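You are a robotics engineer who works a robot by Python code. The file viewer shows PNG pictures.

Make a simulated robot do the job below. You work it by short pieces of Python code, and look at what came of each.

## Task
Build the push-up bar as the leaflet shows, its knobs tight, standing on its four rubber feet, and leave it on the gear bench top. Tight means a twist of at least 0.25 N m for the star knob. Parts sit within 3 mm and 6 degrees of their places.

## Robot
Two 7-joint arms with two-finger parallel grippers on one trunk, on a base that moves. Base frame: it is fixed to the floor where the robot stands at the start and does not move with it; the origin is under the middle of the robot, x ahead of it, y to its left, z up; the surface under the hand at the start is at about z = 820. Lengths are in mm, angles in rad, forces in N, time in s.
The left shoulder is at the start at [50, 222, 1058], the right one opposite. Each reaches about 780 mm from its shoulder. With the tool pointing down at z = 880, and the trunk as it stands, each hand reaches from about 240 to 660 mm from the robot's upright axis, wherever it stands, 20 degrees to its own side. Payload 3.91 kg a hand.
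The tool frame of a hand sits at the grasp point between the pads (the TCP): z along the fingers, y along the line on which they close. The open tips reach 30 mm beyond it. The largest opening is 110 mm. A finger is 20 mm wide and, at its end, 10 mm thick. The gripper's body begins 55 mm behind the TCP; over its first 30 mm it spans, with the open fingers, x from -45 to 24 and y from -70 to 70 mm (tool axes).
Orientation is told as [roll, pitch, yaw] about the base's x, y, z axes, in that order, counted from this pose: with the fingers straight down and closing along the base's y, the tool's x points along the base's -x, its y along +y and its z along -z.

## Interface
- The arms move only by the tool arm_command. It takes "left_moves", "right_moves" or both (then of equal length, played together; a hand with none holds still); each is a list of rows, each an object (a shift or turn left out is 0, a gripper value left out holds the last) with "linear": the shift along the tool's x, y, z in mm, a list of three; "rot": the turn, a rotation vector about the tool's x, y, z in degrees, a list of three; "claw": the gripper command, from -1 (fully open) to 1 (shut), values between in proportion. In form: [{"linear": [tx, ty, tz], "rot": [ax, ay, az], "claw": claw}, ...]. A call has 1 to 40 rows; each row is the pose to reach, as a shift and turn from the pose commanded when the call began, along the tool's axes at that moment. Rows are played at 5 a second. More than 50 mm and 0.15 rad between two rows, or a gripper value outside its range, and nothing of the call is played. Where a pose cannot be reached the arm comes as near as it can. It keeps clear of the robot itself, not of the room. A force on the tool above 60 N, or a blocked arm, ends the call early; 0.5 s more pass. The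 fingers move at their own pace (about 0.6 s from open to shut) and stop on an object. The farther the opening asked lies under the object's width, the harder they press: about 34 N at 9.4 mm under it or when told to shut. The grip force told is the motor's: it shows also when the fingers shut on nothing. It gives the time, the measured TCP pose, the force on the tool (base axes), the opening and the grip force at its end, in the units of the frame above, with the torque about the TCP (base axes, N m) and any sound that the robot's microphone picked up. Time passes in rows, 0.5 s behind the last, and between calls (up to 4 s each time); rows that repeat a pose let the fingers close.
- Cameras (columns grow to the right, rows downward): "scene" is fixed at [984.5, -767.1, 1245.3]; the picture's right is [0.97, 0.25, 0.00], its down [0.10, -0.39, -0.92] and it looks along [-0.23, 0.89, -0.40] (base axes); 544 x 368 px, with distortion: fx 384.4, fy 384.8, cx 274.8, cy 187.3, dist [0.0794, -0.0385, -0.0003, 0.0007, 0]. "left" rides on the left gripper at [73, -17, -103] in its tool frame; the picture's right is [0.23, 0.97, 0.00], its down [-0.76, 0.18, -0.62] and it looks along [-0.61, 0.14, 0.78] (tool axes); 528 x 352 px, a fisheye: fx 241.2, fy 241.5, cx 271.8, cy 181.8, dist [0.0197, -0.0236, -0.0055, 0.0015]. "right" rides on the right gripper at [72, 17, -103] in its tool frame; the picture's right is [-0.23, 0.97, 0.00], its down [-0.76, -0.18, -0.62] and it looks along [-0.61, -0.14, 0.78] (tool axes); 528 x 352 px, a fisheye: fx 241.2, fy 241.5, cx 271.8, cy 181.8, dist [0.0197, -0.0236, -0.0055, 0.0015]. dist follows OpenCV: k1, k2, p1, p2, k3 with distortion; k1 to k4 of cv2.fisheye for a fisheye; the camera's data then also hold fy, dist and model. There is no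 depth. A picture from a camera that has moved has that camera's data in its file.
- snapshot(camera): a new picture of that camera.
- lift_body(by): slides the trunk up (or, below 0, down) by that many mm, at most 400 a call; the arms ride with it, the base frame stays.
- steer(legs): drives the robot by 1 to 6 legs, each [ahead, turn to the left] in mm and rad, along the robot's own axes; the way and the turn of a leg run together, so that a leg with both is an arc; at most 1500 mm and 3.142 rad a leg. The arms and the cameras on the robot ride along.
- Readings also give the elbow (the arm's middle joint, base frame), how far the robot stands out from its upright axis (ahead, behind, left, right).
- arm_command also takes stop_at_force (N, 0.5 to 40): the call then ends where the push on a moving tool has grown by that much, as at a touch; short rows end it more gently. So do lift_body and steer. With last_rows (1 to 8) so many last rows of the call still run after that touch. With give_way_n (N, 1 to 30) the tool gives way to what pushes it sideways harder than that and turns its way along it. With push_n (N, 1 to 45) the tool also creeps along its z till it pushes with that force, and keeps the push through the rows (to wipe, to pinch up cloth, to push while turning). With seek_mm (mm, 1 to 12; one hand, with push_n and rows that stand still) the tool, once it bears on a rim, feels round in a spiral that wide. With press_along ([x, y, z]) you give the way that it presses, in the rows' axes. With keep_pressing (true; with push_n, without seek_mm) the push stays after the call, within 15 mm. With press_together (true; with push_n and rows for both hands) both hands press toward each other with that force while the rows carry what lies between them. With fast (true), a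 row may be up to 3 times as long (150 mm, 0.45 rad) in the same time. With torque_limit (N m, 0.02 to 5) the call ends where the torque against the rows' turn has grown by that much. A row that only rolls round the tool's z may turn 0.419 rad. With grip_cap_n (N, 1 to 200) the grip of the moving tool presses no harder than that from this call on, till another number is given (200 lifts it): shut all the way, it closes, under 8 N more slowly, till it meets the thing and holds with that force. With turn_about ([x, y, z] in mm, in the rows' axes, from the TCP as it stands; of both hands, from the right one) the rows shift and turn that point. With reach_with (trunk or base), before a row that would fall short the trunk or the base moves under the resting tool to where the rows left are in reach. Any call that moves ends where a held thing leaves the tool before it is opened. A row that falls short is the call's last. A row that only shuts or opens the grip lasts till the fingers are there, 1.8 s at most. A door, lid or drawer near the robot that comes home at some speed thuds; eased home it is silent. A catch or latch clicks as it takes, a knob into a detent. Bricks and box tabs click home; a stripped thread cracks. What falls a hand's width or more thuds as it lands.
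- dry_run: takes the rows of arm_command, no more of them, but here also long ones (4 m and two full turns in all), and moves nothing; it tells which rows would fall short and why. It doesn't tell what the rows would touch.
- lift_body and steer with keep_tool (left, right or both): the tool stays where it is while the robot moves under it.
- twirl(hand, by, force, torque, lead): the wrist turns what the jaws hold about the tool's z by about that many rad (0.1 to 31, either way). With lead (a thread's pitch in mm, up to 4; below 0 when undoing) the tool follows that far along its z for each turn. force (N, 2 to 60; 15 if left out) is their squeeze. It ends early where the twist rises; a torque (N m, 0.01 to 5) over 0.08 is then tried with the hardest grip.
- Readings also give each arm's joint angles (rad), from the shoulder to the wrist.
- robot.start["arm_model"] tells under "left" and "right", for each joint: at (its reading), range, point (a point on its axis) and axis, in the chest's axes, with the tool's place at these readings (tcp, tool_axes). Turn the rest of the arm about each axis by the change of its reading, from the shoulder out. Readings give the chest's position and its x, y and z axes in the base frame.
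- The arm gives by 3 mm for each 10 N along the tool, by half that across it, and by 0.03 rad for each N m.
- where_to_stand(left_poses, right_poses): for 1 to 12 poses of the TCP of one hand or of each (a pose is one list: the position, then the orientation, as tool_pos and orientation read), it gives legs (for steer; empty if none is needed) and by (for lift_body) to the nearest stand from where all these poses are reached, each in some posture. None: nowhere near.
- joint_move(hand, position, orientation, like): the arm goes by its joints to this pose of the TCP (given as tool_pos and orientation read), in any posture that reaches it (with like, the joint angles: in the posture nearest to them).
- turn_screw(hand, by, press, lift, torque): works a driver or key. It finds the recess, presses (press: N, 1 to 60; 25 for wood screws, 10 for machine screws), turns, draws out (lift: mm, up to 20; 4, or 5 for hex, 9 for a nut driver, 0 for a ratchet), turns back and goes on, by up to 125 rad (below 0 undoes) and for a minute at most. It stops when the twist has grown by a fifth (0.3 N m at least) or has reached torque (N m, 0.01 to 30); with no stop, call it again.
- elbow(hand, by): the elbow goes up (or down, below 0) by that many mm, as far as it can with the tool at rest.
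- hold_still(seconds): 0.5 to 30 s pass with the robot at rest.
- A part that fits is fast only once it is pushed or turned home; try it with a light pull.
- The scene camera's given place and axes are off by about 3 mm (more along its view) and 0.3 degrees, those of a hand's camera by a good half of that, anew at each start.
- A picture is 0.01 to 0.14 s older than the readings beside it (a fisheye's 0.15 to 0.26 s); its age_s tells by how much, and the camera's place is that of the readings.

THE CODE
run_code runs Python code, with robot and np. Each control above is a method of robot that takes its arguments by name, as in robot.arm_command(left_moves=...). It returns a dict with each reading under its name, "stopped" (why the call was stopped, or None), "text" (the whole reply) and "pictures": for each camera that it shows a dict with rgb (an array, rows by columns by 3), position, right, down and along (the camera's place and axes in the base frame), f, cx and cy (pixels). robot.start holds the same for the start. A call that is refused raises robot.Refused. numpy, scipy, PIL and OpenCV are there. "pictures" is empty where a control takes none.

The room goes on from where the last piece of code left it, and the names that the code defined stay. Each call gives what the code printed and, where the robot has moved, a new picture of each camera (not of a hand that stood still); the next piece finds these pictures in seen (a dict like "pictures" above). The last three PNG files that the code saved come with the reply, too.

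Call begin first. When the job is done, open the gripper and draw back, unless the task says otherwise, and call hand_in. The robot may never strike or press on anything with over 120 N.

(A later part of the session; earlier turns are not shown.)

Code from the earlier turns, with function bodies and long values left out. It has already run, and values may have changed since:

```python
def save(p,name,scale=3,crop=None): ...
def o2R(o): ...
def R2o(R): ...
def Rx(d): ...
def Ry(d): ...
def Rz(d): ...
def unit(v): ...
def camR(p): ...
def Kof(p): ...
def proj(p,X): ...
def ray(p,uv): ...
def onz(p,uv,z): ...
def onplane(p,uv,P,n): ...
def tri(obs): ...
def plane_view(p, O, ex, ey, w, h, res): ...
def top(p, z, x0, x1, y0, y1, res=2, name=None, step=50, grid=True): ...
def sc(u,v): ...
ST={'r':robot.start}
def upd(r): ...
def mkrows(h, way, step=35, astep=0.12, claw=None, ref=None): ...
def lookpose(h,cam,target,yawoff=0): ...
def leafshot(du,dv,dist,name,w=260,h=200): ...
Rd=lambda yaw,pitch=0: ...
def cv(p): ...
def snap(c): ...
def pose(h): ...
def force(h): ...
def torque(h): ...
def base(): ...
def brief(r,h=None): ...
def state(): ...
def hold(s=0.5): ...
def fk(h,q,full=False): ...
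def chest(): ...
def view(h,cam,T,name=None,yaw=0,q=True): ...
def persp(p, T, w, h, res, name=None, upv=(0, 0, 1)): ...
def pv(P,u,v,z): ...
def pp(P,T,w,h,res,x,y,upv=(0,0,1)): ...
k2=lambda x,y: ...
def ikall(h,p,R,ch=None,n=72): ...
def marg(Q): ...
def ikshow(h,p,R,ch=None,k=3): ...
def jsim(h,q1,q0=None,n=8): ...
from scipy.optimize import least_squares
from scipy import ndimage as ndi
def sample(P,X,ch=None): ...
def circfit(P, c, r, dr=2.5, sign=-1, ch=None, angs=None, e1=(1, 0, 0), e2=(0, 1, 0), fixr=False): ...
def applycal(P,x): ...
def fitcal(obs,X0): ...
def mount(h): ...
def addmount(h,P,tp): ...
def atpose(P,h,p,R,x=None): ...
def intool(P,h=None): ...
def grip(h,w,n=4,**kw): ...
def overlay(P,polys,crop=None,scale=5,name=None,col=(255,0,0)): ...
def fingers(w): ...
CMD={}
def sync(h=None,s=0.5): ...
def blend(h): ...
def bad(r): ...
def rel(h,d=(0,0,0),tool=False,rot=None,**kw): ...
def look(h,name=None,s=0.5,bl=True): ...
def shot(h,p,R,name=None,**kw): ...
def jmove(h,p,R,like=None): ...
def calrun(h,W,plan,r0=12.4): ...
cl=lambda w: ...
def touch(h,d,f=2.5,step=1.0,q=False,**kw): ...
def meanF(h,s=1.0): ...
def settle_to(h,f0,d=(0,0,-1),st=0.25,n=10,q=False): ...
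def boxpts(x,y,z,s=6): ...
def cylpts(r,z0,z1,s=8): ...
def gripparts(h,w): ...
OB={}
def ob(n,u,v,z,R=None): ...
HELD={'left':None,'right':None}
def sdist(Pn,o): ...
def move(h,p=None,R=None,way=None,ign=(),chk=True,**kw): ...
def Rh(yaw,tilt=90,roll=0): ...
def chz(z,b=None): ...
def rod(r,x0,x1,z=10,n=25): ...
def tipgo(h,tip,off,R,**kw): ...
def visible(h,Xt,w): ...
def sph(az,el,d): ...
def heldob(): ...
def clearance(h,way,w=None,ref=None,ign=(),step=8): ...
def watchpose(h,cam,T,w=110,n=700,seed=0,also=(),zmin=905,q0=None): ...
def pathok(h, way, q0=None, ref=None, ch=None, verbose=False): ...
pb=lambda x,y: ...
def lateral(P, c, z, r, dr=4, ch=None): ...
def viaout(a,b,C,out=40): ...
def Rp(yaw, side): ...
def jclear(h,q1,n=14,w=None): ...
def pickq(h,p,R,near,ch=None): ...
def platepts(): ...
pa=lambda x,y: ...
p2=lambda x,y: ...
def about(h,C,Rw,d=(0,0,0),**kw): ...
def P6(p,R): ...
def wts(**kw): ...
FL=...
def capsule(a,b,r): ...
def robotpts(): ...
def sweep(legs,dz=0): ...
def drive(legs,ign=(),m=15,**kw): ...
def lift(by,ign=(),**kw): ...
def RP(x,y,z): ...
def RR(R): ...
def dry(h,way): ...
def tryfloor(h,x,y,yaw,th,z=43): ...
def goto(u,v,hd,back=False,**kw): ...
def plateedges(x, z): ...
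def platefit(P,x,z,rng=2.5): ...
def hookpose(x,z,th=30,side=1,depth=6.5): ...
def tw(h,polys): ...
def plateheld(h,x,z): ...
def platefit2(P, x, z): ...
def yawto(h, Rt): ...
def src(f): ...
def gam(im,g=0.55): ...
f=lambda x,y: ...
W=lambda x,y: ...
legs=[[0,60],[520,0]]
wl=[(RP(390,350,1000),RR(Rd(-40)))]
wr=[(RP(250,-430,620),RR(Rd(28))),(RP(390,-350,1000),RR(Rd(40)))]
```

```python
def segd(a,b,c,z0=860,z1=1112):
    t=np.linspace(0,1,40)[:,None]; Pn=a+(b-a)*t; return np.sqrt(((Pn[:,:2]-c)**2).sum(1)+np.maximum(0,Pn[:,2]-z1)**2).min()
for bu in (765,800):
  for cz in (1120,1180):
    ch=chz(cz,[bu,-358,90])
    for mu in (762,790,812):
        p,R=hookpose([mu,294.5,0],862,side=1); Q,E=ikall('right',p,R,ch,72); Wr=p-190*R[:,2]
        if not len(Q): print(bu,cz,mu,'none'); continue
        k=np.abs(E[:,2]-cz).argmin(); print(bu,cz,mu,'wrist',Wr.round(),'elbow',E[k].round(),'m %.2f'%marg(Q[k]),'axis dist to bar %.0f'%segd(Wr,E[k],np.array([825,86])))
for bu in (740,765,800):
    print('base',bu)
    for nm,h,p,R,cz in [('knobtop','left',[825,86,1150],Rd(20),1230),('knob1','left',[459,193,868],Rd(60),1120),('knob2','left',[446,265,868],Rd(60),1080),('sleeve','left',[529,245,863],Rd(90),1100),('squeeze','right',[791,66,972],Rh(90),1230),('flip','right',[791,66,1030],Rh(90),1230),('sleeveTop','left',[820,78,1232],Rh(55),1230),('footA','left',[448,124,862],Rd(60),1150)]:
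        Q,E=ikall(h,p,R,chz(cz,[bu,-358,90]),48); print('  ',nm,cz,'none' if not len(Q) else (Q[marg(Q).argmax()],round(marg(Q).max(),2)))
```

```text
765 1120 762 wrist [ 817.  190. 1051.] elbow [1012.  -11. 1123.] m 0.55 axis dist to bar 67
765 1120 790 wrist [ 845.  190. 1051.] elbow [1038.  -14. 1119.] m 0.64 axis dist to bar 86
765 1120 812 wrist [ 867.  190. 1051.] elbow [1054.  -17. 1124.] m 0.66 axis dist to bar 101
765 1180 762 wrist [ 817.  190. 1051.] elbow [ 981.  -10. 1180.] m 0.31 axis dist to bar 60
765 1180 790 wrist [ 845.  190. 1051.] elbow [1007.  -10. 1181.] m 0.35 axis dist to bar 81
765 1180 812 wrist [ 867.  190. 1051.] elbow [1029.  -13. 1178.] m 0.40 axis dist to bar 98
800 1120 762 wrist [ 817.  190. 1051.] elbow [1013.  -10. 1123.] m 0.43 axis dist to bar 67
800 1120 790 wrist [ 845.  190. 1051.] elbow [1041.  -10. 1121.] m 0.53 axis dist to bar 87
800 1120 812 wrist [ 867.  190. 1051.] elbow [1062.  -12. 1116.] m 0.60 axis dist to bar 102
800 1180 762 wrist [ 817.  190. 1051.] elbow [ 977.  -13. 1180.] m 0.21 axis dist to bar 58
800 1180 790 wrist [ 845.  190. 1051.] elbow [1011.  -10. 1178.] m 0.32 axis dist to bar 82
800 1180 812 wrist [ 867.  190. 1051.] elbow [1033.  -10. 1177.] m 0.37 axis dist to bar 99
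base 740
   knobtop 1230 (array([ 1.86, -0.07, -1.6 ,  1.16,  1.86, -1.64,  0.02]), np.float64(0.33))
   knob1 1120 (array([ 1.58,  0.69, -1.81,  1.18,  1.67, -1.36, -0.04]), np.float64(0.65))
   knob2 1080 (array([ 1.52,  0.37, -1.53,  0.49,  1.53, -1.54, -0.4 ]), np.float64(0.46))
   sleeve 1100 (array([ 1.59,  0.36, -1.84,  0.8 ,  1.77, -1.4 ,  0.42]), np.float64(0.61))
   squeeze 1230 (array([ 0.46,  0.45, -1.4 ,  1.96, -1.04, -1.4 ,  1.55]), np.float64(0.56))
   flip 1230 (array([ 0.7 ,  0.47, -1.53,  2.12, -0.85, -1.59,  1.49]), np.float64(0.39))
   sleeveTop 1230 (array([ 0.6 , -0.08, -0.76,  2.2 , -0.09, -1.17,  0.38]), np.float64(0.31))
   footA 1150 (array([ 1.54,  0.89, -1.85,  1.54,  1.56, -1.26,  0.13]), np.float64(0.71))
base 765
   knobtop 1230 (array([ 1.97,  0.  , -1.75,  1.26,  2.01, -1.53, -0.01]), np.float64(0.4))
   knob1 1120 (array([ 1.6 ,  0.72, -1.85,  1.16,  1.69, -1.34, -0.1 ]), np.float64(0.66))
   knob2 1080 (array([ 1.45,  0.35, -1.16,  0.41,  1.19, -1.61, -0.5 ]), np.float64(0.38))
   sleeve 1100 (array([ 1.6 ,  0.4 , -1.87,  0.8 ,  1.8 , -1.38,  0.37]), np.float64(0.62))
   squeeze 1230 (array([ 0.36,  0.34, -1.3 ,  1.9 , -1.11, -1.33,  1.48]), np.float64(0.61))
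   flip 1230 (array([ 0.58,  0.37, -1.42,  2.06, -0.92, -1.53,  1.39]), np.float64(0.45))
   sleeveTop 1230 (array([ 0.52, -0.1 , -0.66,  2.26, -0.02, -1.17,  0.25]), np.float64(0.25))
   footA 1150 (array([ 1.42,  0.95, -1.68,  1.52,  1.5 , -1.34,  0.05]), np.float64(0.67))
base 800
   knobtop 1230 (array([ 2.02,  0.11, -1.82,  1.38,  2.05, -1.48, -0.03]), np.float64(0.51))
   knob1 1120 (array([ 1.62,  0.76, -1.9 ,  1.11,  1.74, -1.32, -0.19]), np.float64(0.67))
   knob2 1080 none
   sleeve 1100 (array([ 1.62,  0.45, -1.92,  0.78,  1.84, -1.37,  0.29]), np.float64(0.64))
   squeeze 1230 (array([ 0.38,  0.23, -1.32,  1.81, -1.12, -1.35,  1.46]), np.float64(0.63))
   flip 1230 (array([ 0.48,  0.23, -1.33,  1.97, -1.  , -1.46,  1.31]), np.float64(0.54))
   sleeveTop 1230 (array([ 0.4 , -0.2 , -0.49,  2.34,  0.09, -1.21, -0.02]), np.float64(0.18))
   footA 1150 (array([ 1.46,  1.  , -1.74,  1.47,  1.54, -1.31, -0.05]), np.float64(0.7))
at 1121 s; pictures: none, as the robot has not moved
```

```python
goto(775,-600,90); sync()
b=base(); d=np.array([775,-364])-b[:2]; a=np.degrees(np.arctan2(d[1],d[0])); print(b,a)
drive([[0,a-b[2]],[np.linalg.norm(d),0]],m=10); sync(); state()
print(CMD['left'][0],CMD['right'][0])
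```

```text
base [ 774.6  -602.01   92.45] out [447.0, 293.0, 567.0, 567.0]
[ 774.6  -602.01   92.45] 89.90319189485756
  sweep near {'base:bench': 26}
base [ 775.7  -364.73   90.05] out [447.0, 293.0, 567.0, 567.0]
base [ 776.64 -359.75   89.99] out [447.0, 293.0, 567.0, 567.0] trunk [-389.0, 94.0] chest [ 774.17 -359.97 1147.6 ]
left [1.529, 1.293, -1.377, 1.923, 1.609, -1.719, -0.066] elbow [ 272.89 -209.25 1144.8 ]
right [1.36, 1.271, -1.176, 1.925, 1.576, -1.778, -0.054] elbow [1275.21 -207.12 1133.3 ]
[424.29  33.56 998.3 ] [1124.57   30.7   999.4 ]
at 1133 s; pictures: scene, right, left
```

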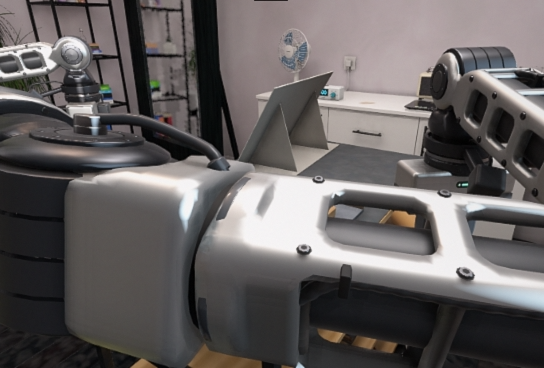

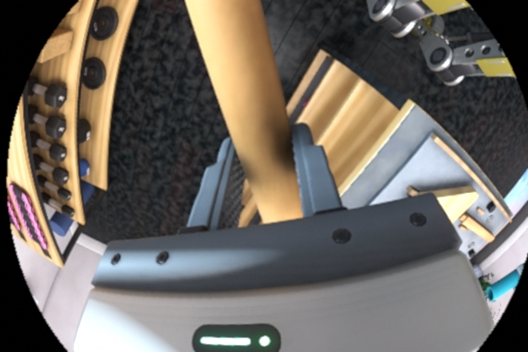

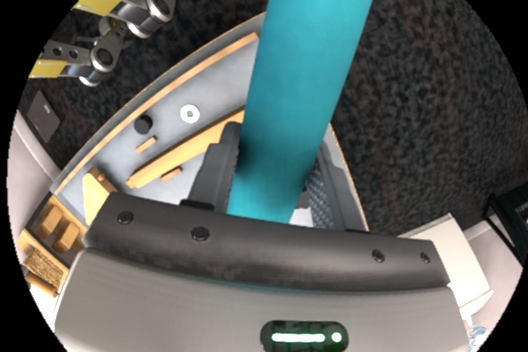

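```python
lift(-50); sync()
move('left',[470,215,935],Rd(90),step=25)
P=look('left'); top(P,857,440,680,100,400,res=3.5,name='t.png',step=25)
print(P['position'])
```

```text
chest z 1100.5 [-339.0, 144.0]
left p [470.3 214.8 933.4] z [ 0. -0. -1.] x [ 0. -1.  0.] F [ 1.   0.5 -0.8] T [-0.01 -0.    0.  ] w 40.9 g 19.1
  | stops so far: 1
[ 488.05  142.94 1035.63]
at 1138 s; pictures: scene, right, left, t.png
```

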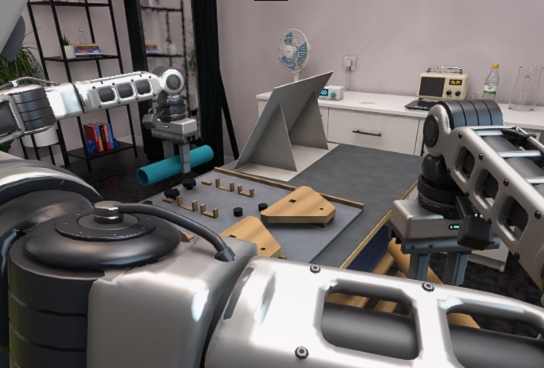

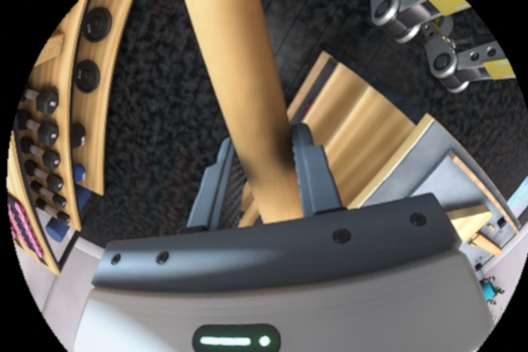

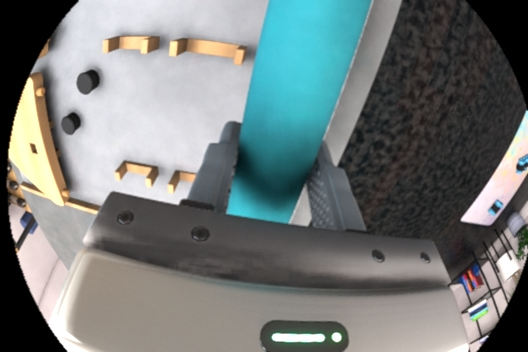

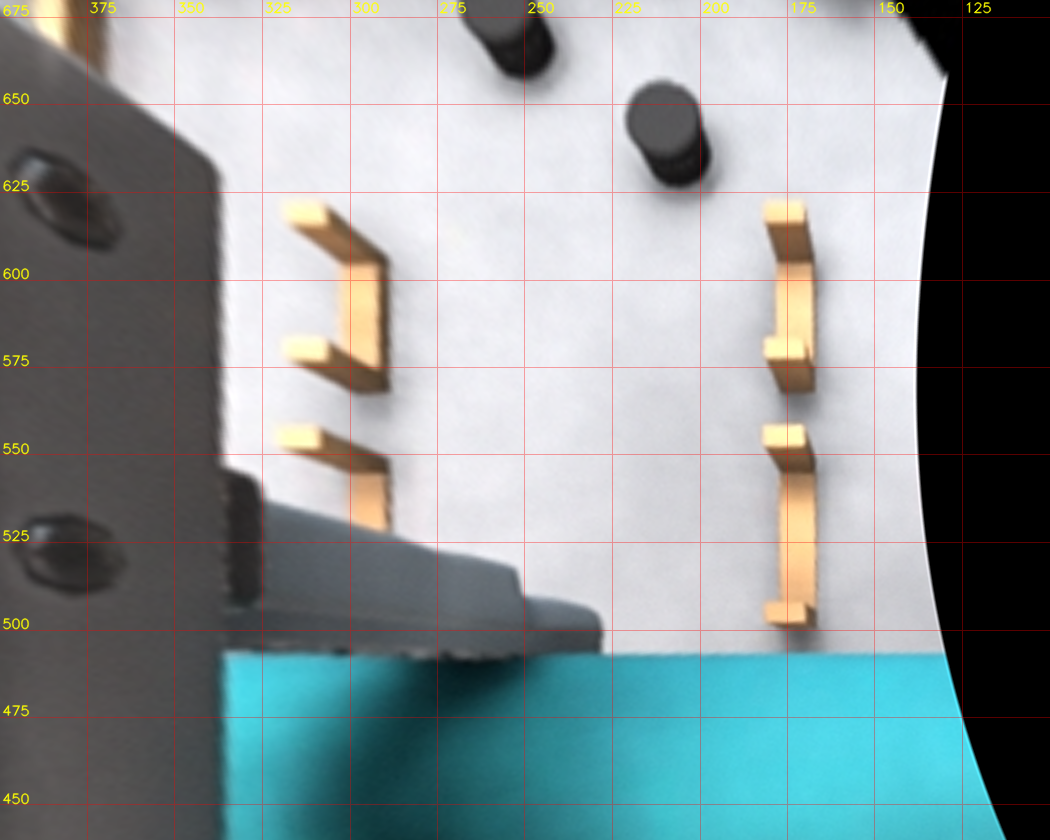

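```python
move('left',way=[([530,246,925],None),([530,246,898],None)],step=15)
look('left'); move('left',[530,246,897],Rd(90),q=True)
touch('left',(0,0,-36),f=2.5,step=1.2)
```

```text
left p [529.2 246.7 898.4] z [-0.    0.01 -1.  ] x [ 0.   -1.   -0.01] F [-0.   0.3 -0.7] T [-0.01  0.02 -0.01] w 40.9 g 19.6
  | stops so far: 1
touch: STOP stopped in row 29 (left hand): the force on the tool changed by as much as was asked; the  cmd [530.  246.  866.5]
left p [529.8 246.2 866.5] z [-0.  0. -1.] x [ 0. -1. -0.] F [0.3 0.2 0.9] T [-0.06  0.01  0.01] w 40.9 g 19.7
  | stops so far: 1
at 1147 s; pictures: scene, left
```

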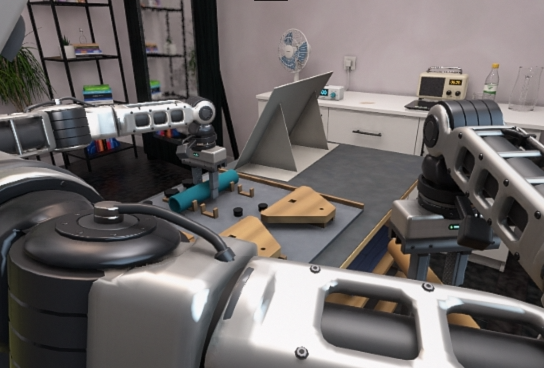

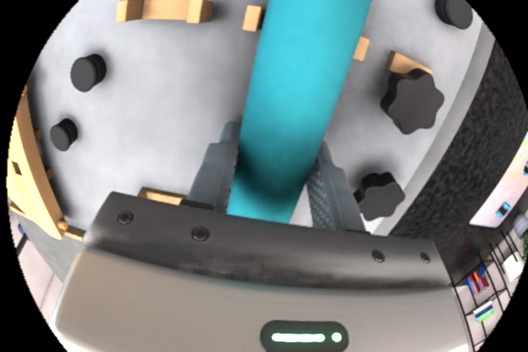

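```python
grip('left',54,n=4); HELD['left']=None
rel('left',(0,0,50),step=15,chk=False,q=True)
ob('sleeveH',(508.5,551.5),(136,356),(833,875.5))
move('left',[452,235,915],Rd(90,-6),claw=cl(70),step=20,q=True)
P=look('left'); top(P,853,410,510,150,310,res=7,name='t.png',step=10); print(P['position']); state()
```

```text
left p [529.9 246.2 866.5] z [-0.  0. -1.] x [ 0. -1. -0.] F [-0.1  0.6 -0.9] T [-0.01  0.01  0.  ] w 53.9 g 0.0
  | stops so far: 1
[ 470.29  153.26 1007.99]
base [ 776.64 -359.75   89.99] out [634.0, 293.0, 453.0, 567.0] trunk [-338.0, 144.0] chest [ 775.88 -360.33 1097.3 ]
left [1.475, 0.661, -1.339, 0.979, 1.379, -1.573, 0.302] elbow [ 389.95  -63.61 1076.8 ]
right [1.354, 1.269, -1.168, 1.925, 1.574, -1.782, -0.054] elbow [1278.03 -207.94 1081.  ]
at 1152 s; pictures: scene, left, t.png
```

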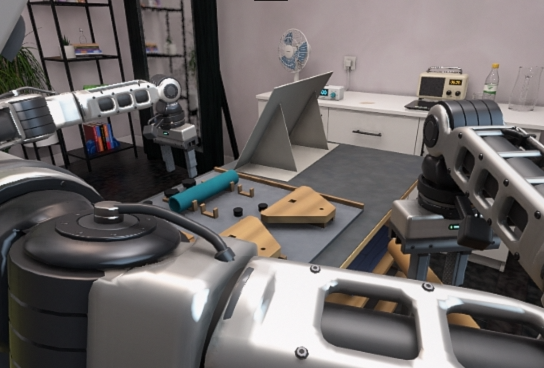

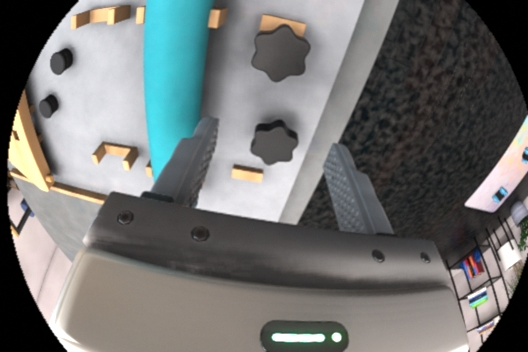

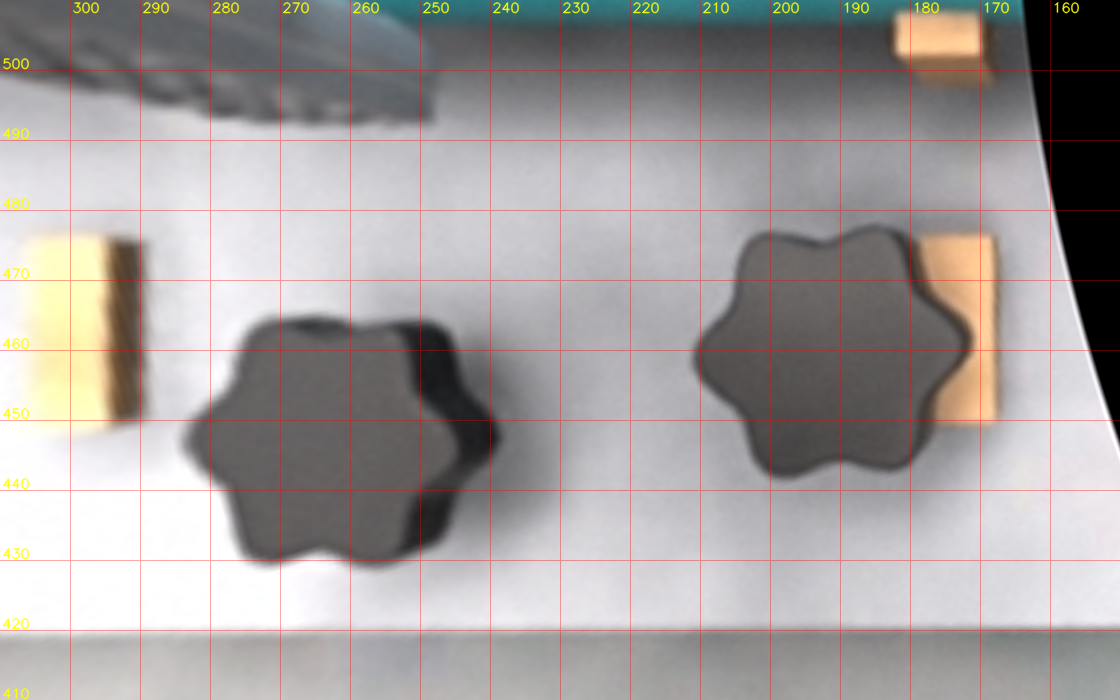

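```python
Pa=P
def starfit(P,c,z,R0_=17.6,a=1.9,ph=90,show=False):
    x=np.array([c[0],c[1],R0_,a,ph],float); an=np.radians(np.arange(0,360,4.))
    d0=unit(np.r_[np.array(c[:2])-P['position'][:2],0])[:2]
    D=np.c_[np.cos(an),np.sin(an),0*an]
    for it in range(3):
        r0=x[2]+x[3]*np.cos(6*(an-np.radians(x[4]))); ts=np.arange(-2.5,2.5,0.05)
        pts=np.array([x[0],x[1],z])+(r0[:,None]+ts[None])[...,None]*D[:,None]
        g=sample(P,pts); gr=np.abs(np.gradient(ndi.gaussian_filter1d(g,4,axis=1),axis=1)); obs=pts[np.arange(len(an)),gr.argmax(1)][:,:2]
        def res(y):
            q=obs-y[:2]; return np.hypot(*q.T)-y[2]-y[3]*np.cos(6*(np.arctan2(q[:,1],q[:,0])-np.radians(y[4])))
        f=least_squares(res,x,loss='cauchy',f_scale=0.3); x=f.x
    return x.round(2),round(float(np.median(abs(f.fun))),2)
Pb=shot('left',[400,200,925],Rd(60,-5),step=20)
top(Pb,853,410,510,150,310,res=7,name='t.png',step=10); print(Pb['position'])
for z in (849,851,853,855):
    print(z,[starfit(Q,c,z) for Q in (Pa,Pb) for c in ((459.8,191.6),)])
```

```text
[ 375.74  121.27 1019.8 ]
849 [(array([459.55, 192.08,  18.47,   1.93,  94.5 ]), 0.15), (array([461.78, 194.62,  17.92,   2.09,  94.75]), 0.36)]
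851 [(array([459.68, 191.58,  18.24,   1.9 ,  94.49]), 0.15), (array([460.79, 193.85,  17.72,   2.09,  95.22]), 0.39)]
853 [(array([459.82, 191.09,  18.01,   1.88,  94.52]), 0.16), (array([459.78, 192.96,  17.47,   2.05,  95.04]), 0.34)]
855 [(array([459.95, 190.61,  17.77,   1.85,  94.52]), 0.15), (array([458.77, 192.12,  17.27,   2.02,  95.17]), 0.37)]
at 1154 s; pictures: scene, left, t.png
```

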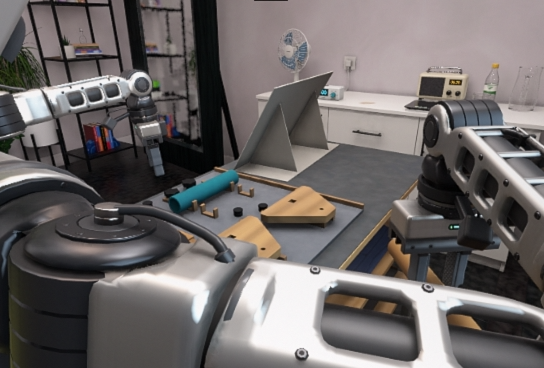

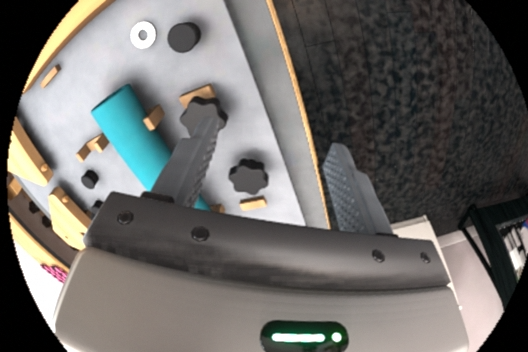

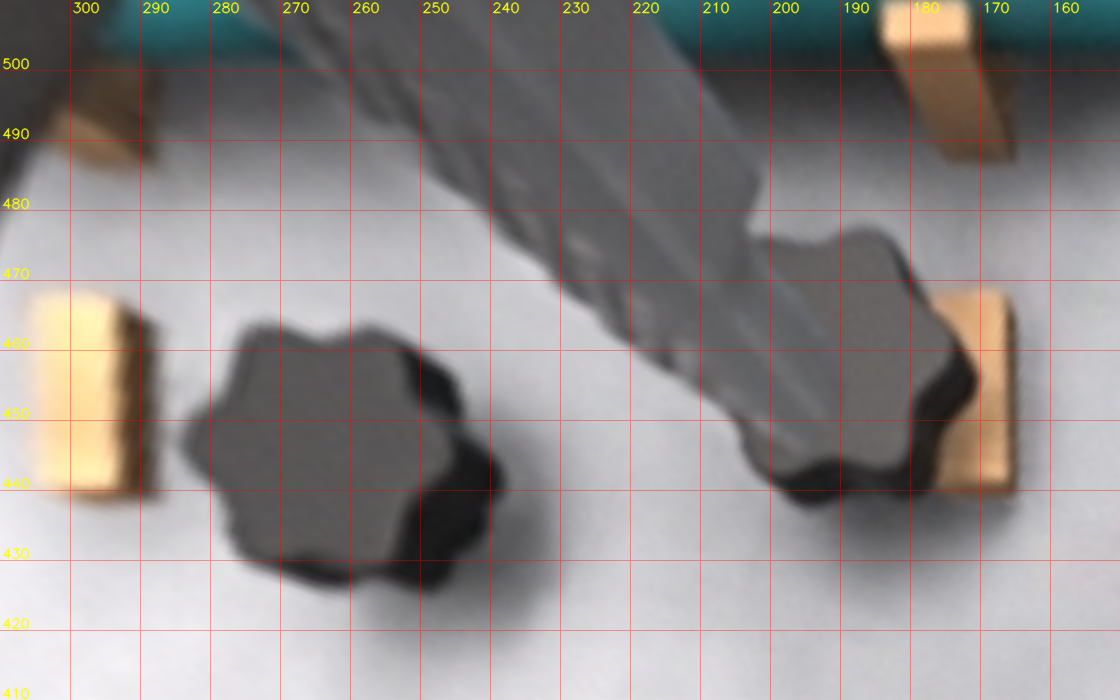

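```python
Rk=Rd(87,-8); pk=np.array([446.3,264.5,848])-18*Rk[:,2]
print(dry('left',[(pk+[0,0,50],Rk),(pk,Rk)]))
move('left',way=[(pk+[0,0,50],Rk),(pk+[0,0,22],Rk)],claw=cl(54),step=20)
P=look('left')
if not touch('left',pk-CMD['left'][0],f=3,step=2):
    grip('left',15,n=8,grip_cap_n=15)
    rel('left',(0,0,30),step=8,chk=False)
P=look('left'); save(P,'l.png',4,crop=(180,60,380,240))
```

```text
('every row is in reach', 4)
  near {'finger:knob2': 6.7}
left p [448.1 261.8 885.9] z [ 0.01  0.14 -0.99] x [-0.06 -0.99 -0.14] F [-0.8 -0.3  0.2] T [-0.   -0.02  0.  ] w 53.9 g 0.1
  | stops so far: 1
touch: no contact cmd [446.2 262.  865.8]
left p [445.5 263.6 867.4] z [ 0.01  0.14 -0.99] x [-0.06 -0.99 -0.14] F [ 0.  -0.7 -0.3] T [ 0.    0.   -0.04] w 53.9 g 0.1
  | stops so far: 1
left p [446.4 262.1 865.9] z [ 0.01  0.14 -0.99] x [-0.06 -0.99 -0.14] F [ 0.5 -1.2  0.5] T [0.01 0.03 0.  ] w 35.4 g 13.4
  | stops so far: 1
left p [446.3 261.4 896.1] z [ 0.01  0.14 -0.99] x [-0.06 -0.99 -0.14] F [-0.1  0.8 -0.4] T [-0.02 -0.01  0.01] w 35.4 g 13.2
  | stops so far: 1
at 1164 s; pictures: scene, left, l.png
```

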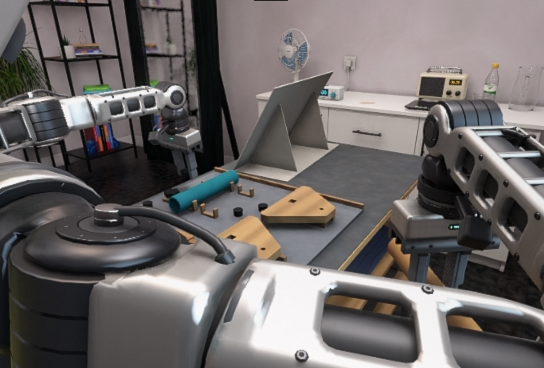

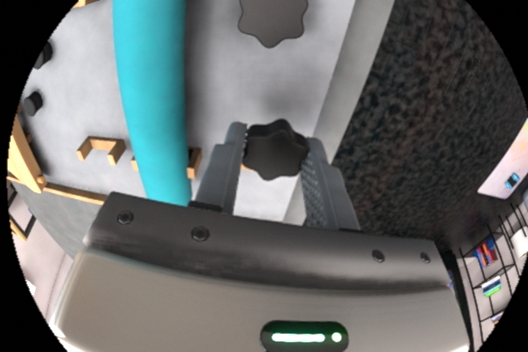

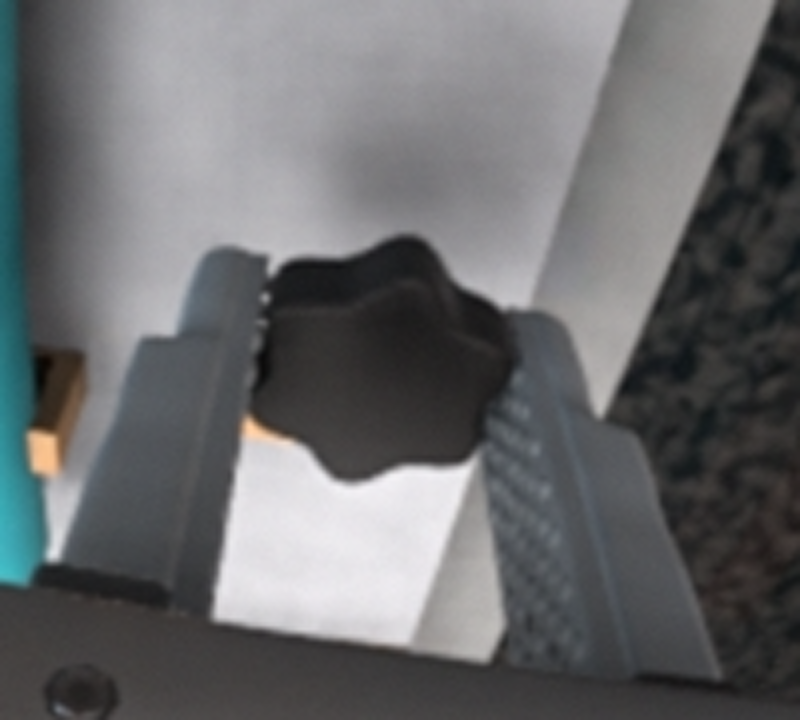

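```python
OB.pop('knob2'); Rk2=Rd(87,-8)
move('left',way=[([446,250,935],None),([585,117,935],None),([585,117,882],None)],step=30,q=True)
touch('left',(0,0,-22),f=2.5,step=1)
grip('left',52,n=4)
rel('left',(0,0,55),step=15,chk=False,q=True)
ob('knob2',(564,606),(99,141),(829,854))
Pk=shot('left',[760,215,960],Rd(80,-25),claw=cl(100)); top(Pk,862,660,900,170,420,res=4,name='t.png',step=25)
x2=platefit(Pk,[762,294.5,0],862)
```

```text
touch: STOP stopped in row 20 (left hand): the force on the tool changed by as much as was asked; the  cmd [585.  117.  865.8]
left p [584.9 116.8 865.8] z [ 0.01  0.14 -0.99] x [-0.06 -0.99 -0.14] F [-0.6 -0.5 -0.1] T [ 0.03 -0.02  0.04] w 35.4 g 13.0
  | stops so far: 1
left p [585.4 116.5 865.8] z [ 0.01  0.14 -0.99] x [-0.06 -0.99 -0.14] F [-0.5  0.2 -0.6] T [-0.   -0.02  0.  ] w 52.3 g 0.0
  | stops so far: 1
plate [760.69 291.64   0.14] scale 0.9894 bias 0.65 res 0.20
at 1176 s; pictures: scene, left, t.png
```

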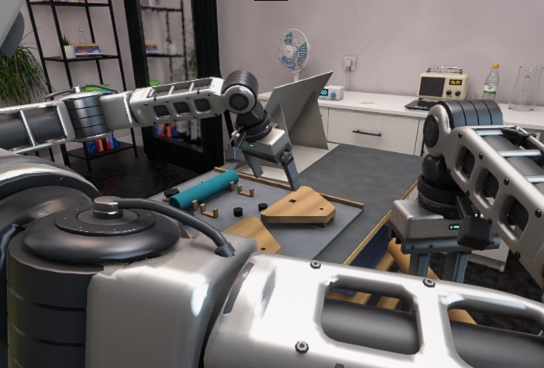

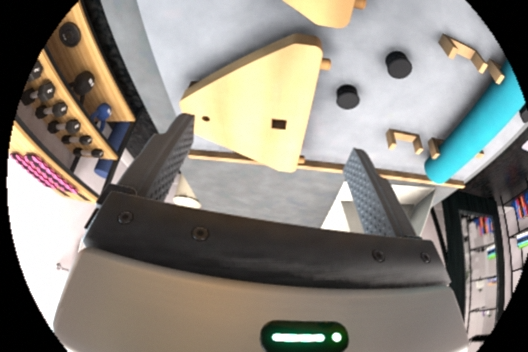

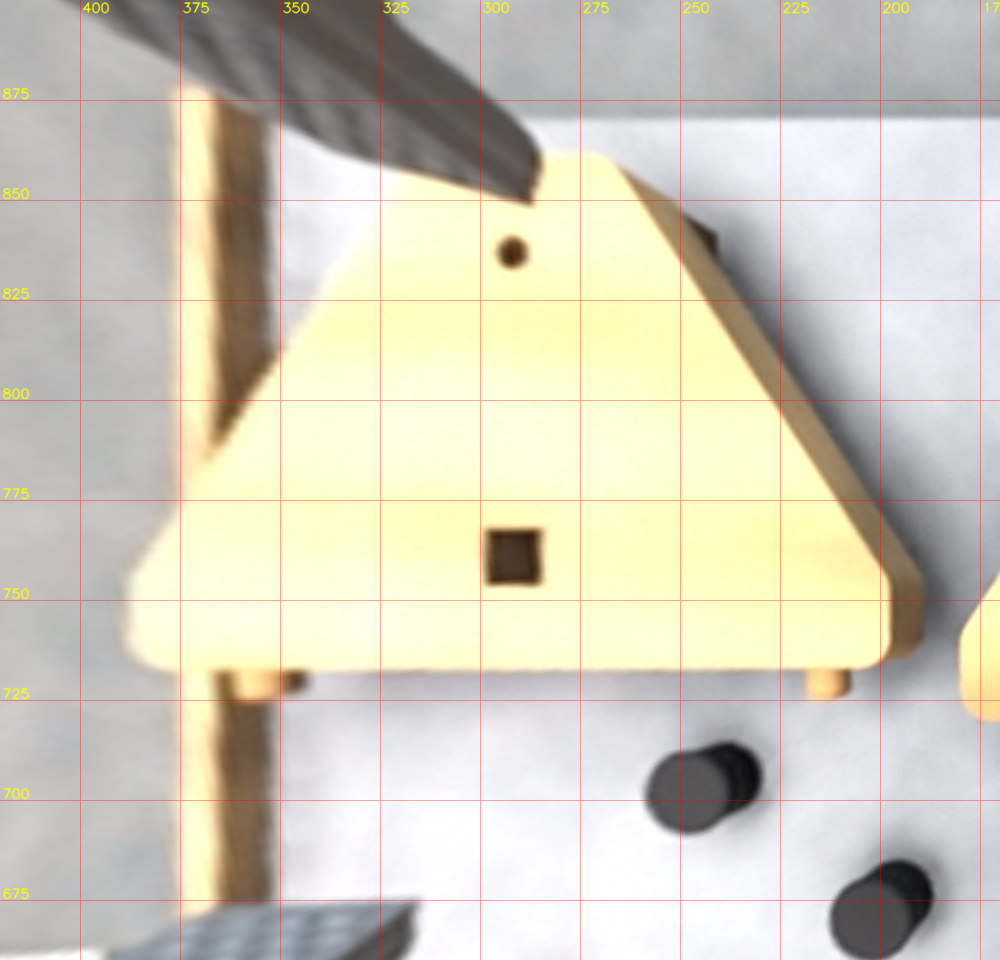

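```python
Rq=Rd(90,-30); tip=np.array([714,296,851.]); p1=tip-30*Rq[:,2]
print(dry('left',[(p1+[0,0,40],Rq),(p1,Rq),(p1+[56,0,0],Rq)]))
ob('plateL',(732,863),(196,390),(844,862))
move('left',p1+[0,0,45],Rq,claw=1,step=20,extra=3,grip_cap_n=10,q=True)
if not touch('left',(0,0,-45),f=3,step=2.5):
    touch('left',(55,0,0),f=6,step=1.5)
    rel('left',(-6,0,0),step=3,chk=False,q=True); rel('left',(0,0,45),step=15,chk=False,q=True)
ob('plateL',(770,912),(196,390),(844,862))
Pk=shot('left',[790,205,960],Rd(75,-30),claw=cl(105)); top(Pk,862,700,940,170,420,res=4,name='t.png',step=25)
```

```text
('every row is in reach', 4)
touch: STOP stopped in row 15 (left hand): the force on the tool changed by as much as was asked; the  cmd [714. 281. 891.]
left p [713.5 282.2 890.2] z [ 0.01  0.5  -0.87] x [ 0.   -0.87 -0.5 ] F [-0.9 -0.8  0. ] T [0.03 0.01 0.  ] w 0.0 g 0.1
  | stops so far: 1
at 1184 s; pictures: scene, left, t.png
```

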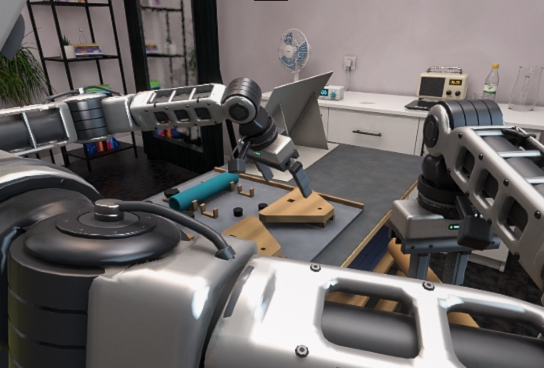

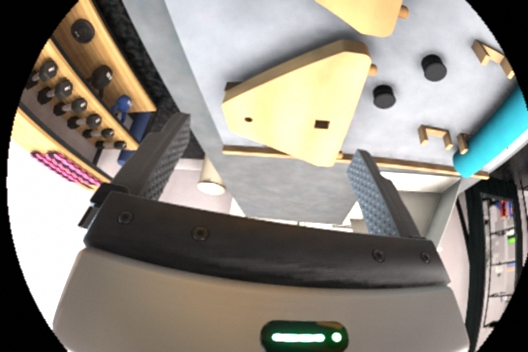

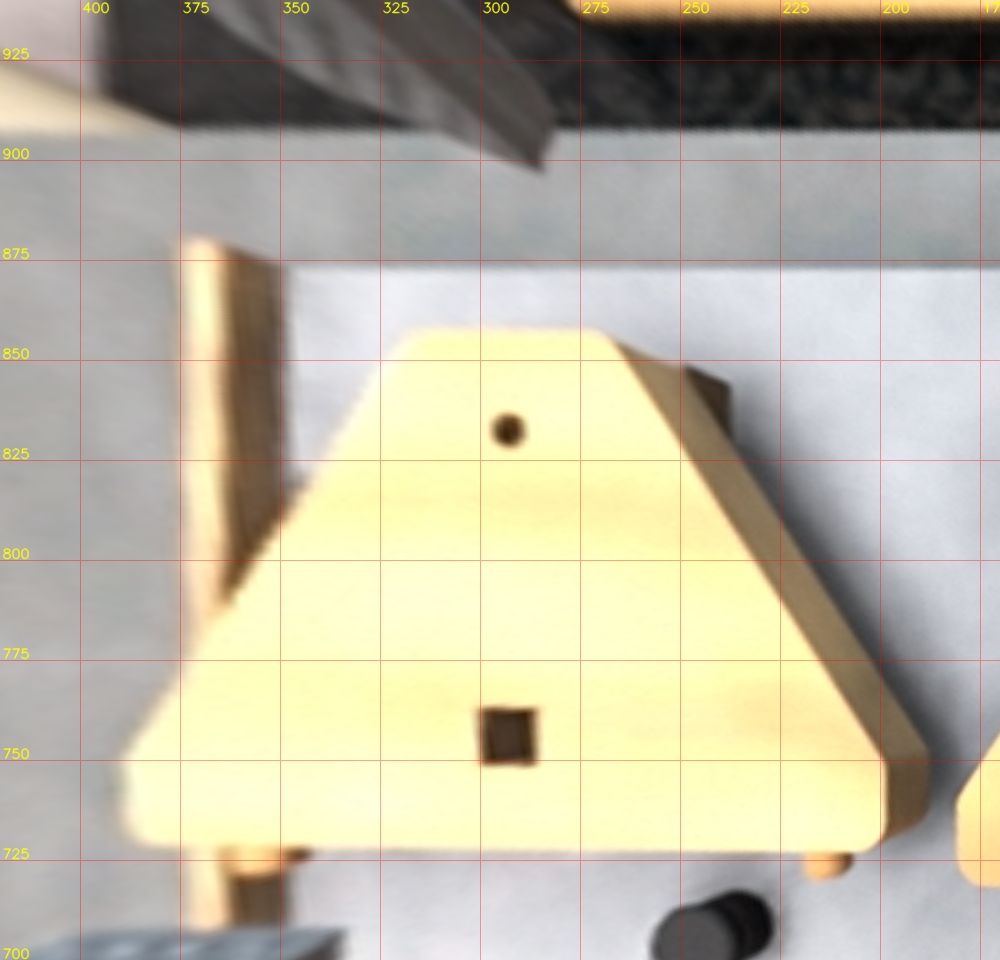

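```python
tip=np.array([709,296.5,851.]); p1=tip-30*Rq[:,2]
ob('plateL',(727,858),(196,390),(844,862))
grip('left',0,n=8,grip_cap_n=15)
move('left',p1+[0,0,40],Rq,step=20,q=True); print(ST['r']['left_grip_width'])
if not touch('left',(0,0,-40),f=3,step=2.5):
    touch('left',(60,0,0),f=6,step=1.6)
    rel('left',(-6,0,0),step=3,chk=False,q=True); rel('left',(0,0,45),step=15,chk=False,q=True)
    ob('plateL',(770,912),(196,390),(844,862))
    Pk=shot('left',[790,205,960],Rd(75,-30),claw=cl(105),extra=4); top(Pk,862,700,940,170,420,res=4,name='t.png',step=25)
```

```text
left p [789.9 204.7 959.2] z [ 0.13  0.48 -0.87] x [-0.22 -0.84 -0.5 ] F [-0.4 -0.1  0.1] T [-0.02 -0.03  0.03] w 0.0 g 26.8
  | stops so far: 1
0.0
touch: no contact cmd [709.  281.5 877. ]
left p [709.4 281.9 876.7] z [ 0.    0.5  -0.86] x [-0.   -0.86 -0.5 ] F [ 0.  -0.4 -0.3] T [-0.01  0.01  0.  ] w 0.0 g 26.1
  | stops so far: 1
touch: no contact cmd [769.  281.5 877. ]
left p [769.4 282.5 877.9] z [ 0.    0.5  -0.86] x [-0.   -0.86 -0.5 ] F [-0.1 -0.3 -0.5] T [-0.03 -0.01 -0.02] w 0.0 g 26.4
  | stops so far: 1
at 1209 s; pictures: scene, t.png
```

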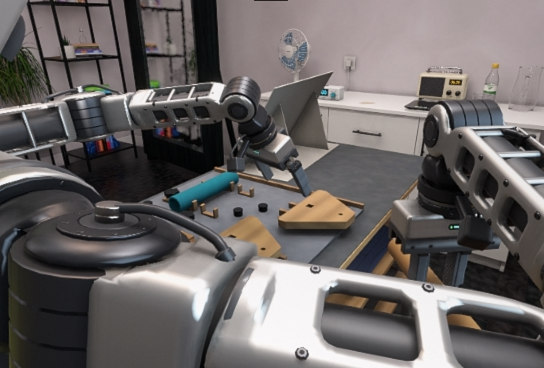

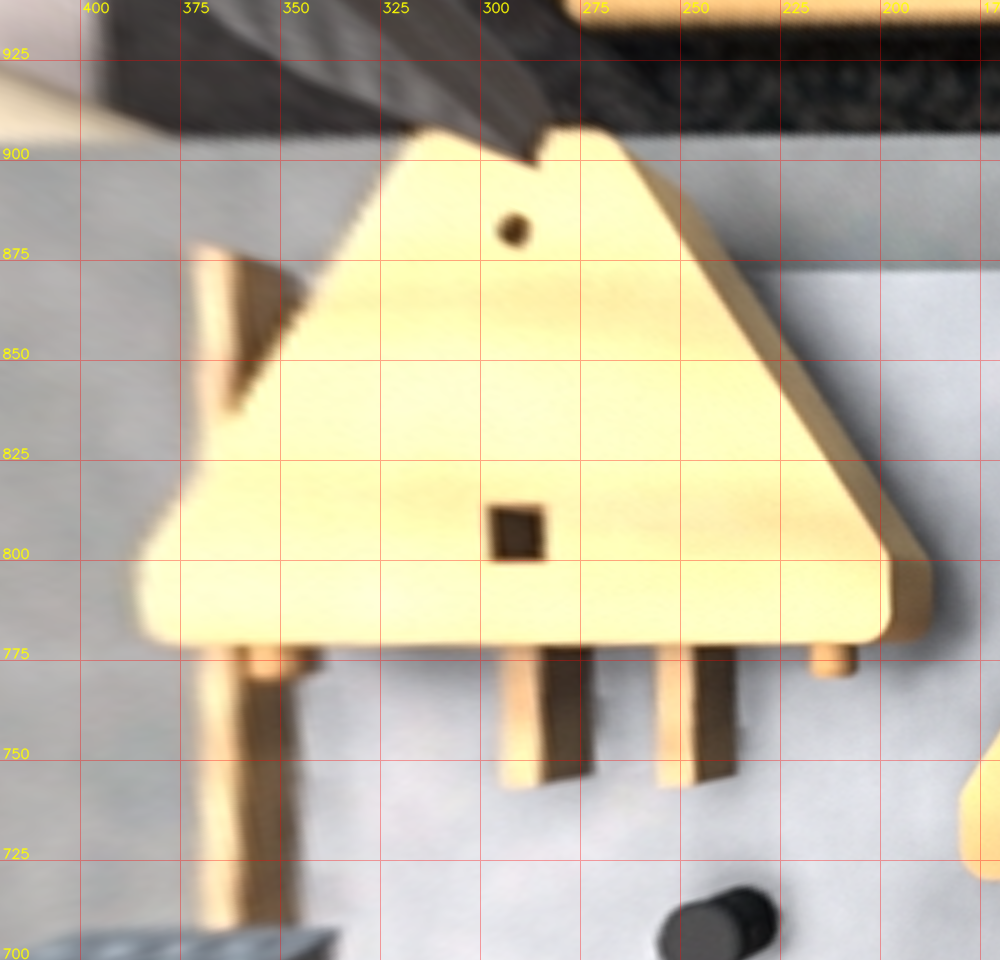

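```python
x2=platefit(Pk,[807,291,0],862)
ob('plateL',(770,911),(194,389),(844,862))
Pa=shot('left',[790,100,950],Rd(80,0)); xa=platefit(Pa,[748,86,0],862); top(Pa,862,690,880,-30,200,res=4,name='t.png',step=25)
Pb=shot('left',[790,70,950],Rd(10,0)); xb=platefit(Pb,[748,86,0],862)
for Q in (Pa,Pb): print(circfit(Q,[825,86,862],4.5,dr=2,sign=1))
```

```text
plate [806.62 290.7    0.56] scale 0.9846 bias 0.60 res 0.20
plate [746.15  84.47   0.4 ] scale 0.9911 bias 0.10 res 0.05
plate [745.54  85.69   0.08] scale 0.9933 bias 0.12 res 0.07
(array([822.46,  84.98, 862.  ]), np.float64(4.37705001629537), np.float64(0.04820040072728693))
(array([822.01,  85.81, 862.  ]), np.float64(4.311217647850207), np.float64(0.039875802281830186))
at 1214 s; pictures: scene, left, t.png
```

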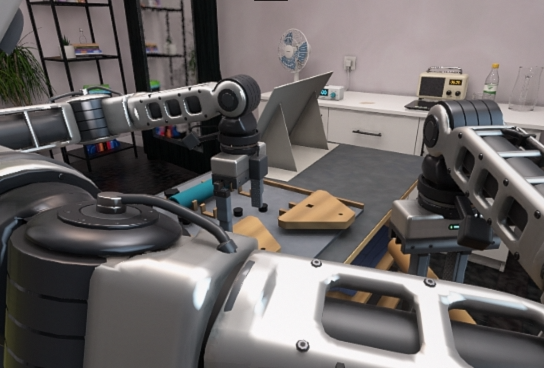

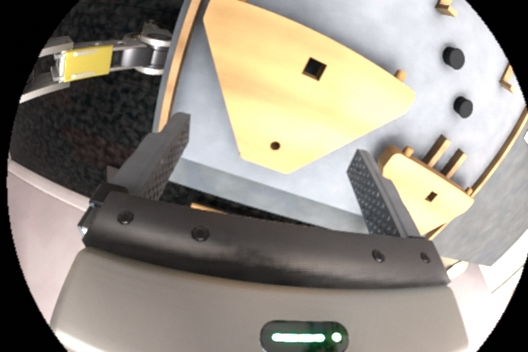

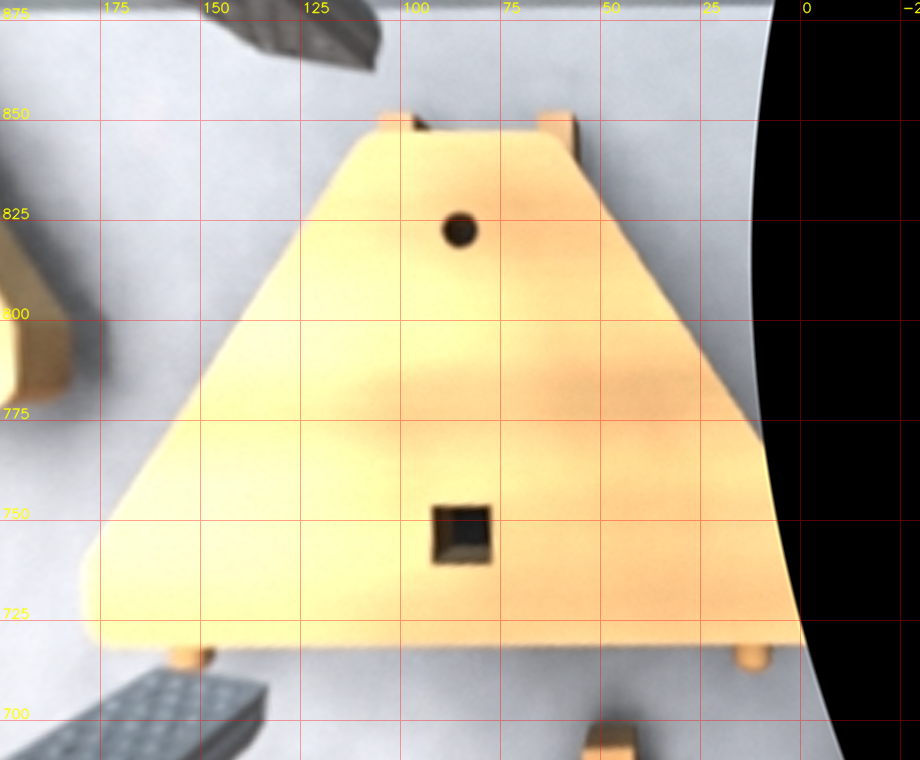

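```python
H=np.array([822.5,85.8,861.]); M=np.array([745.9,85.4,861.])
ob('plateR',(708,849),(-11,182),(843,861.5))
move('left',[620,60,980],Rd(10,-10),q=True)
offB=np.array([139.5,0,16.5])
for y in (100,115,130):
    R=Rh(y); print(y); ikshow('right',H+[0,0,15]-R@offB,R,k=1); ikshow('right',H+[0,0,-30]-R@offB,R,k=1)
R=Rh(110); pb=H+[0,0,25]-R@offB
wr=[([1060,60,1030],Rd(120,-30)),([950,110,1030],Rh(110,70)),(pb,R)]
pathok('right',wr,verbose=True); print(dry('right',wr),clearance('right',wr))
```

```text
100
  q [-0.07 -0.22 -0.55  2.38 -0.49 -0.85  0.1 ] m 0.13 elbow [ 922. -313.  813.]
  q [-0.19 -0.19 -0.51  2.31 -0.5  -0.65  0.14] m 0.20 elbow [ 932. -348.  813.]
115
  q [-0.02 -0.14 -0.35  2.42  0.12 -0.9  -0.21] m 0.09 elbow [ 949. -298.  808.]
  q [-0.15 -0.12 -0.32  2.35  0.2  -0.71 -0.31] m 0.16 elbow [ 956. -335.  807.]
130
  q [ 0.07 -0.07 -0.15  2.37  0.65 -1.02 -0.45] m 0.14 elbow [ 973. -271.  807.]
  q [-0.05 -0.07 -0.14  2.3   0.75 -0.89 -0.62] m 0.21 elbow [ 976. -307.  804.]
   [1060.   60. 1030.] [ 1.45  1.35 -1.1   2.11  1.61 -1.38  0.25] [1285. -230. 1101.]
   [ 950.  110. 1030.] [ 0.98  1.13 -0.94  2.38  0.5  -0.98  1.01] [1261. -188. 1032.]
   [ 828.   70. 1026.] [ 0.89  0.69 -1.26  2.43 -0.36 -1.26  1.27] [1173. -120.  954.]
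path ok: margin 0.05, lowest elbow 953, end q [ 0.89  0.69 -1.26  2.43 -0.36 -1.26  1.27]
('every row is in reach', 10) {}
at 1215 s; pictures: scene, left
```

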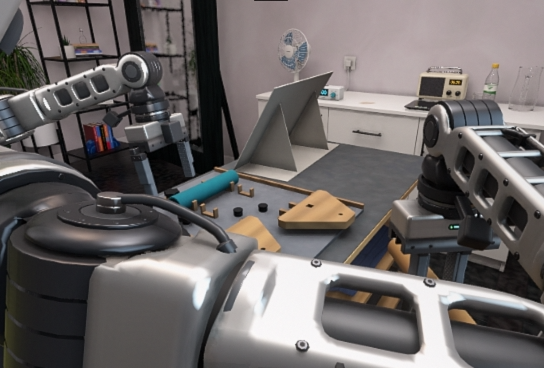

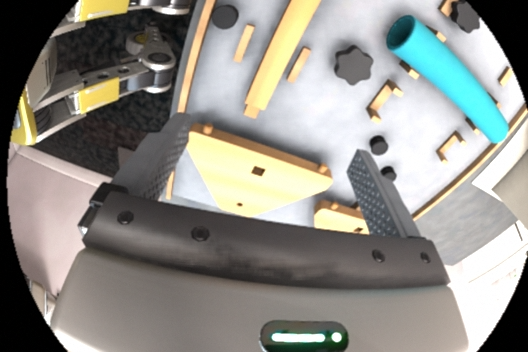

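```python
lift(100); sync()
R=Rh(105); pb=H+[0,0,25]-R@offB
wr=[([1060,80,1050],Rd(120,-30)),([950,110,1040],Rh(108,70)),(pb,R)]
pathok('right',wr+[(pb-[0,0,55],R)],verbose=True); t=dry('right',wr); print(t,clearance('right',wr))
if t[0].startswith('every'): move('right',way=wr,step=20,astep=0.08)
state()
```

```text
chest z 1203.0 [-444.0, 39.0]
   [1060.   80. 1050.] [ 1.04  1.32 -0.94  2.09  1.41 -1.23  0.22] [1283. -227. 1168.]
   [ 950.  110. 1040.] [ 0.46  0.99 -0.74  2.32  0.16 -0.9   0.96] [1240. -220. 1054.]
   [ 827.   70. 1026.] [ 0.17  0.45 -0.89  2.24 -0.78 -0.88  1.06] [1113. -251.  934.]
   [827.  70. 970.] [ 0.08  0.44 -0.88  2.09 -1.   -0.75  1.26] [1111. -277.  929.]
path ok: margin 0.17, lowest elbow 928, end q [ 0.08  0.44 -0.88  2.09 -1.   -0.75  1.26]
('every row is in reach', 10) {}
right p [ 826.4   70.  1024.7] z [-0.26  0.96  0.  ] x [ 0.  0. -1.] F [ 0.2  0.2 -1.8] T [-0.01  0.02  0.01] w 30.7 g 34.4
  | stops so far: 1
base [ 776.64 -359.75   89.99] out [487.0, 293.0, 491.0, 444.0] trunk [-444.0, 39.0] chest [ 776.14 -360.45 1202.6 ]
left [1.429, 0.796, -1.169, 1.915, 1.627, -1.717, -0.283] elbow [ 357.79  -89.38 1177.6 ]
right [0.515, 0.613, -1.243, 2.238, -0.785, -1.127, 1.356] elbow [1157.24 -181.21  984.4 ]
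at 1223 s; pictures: scene, right, left
```

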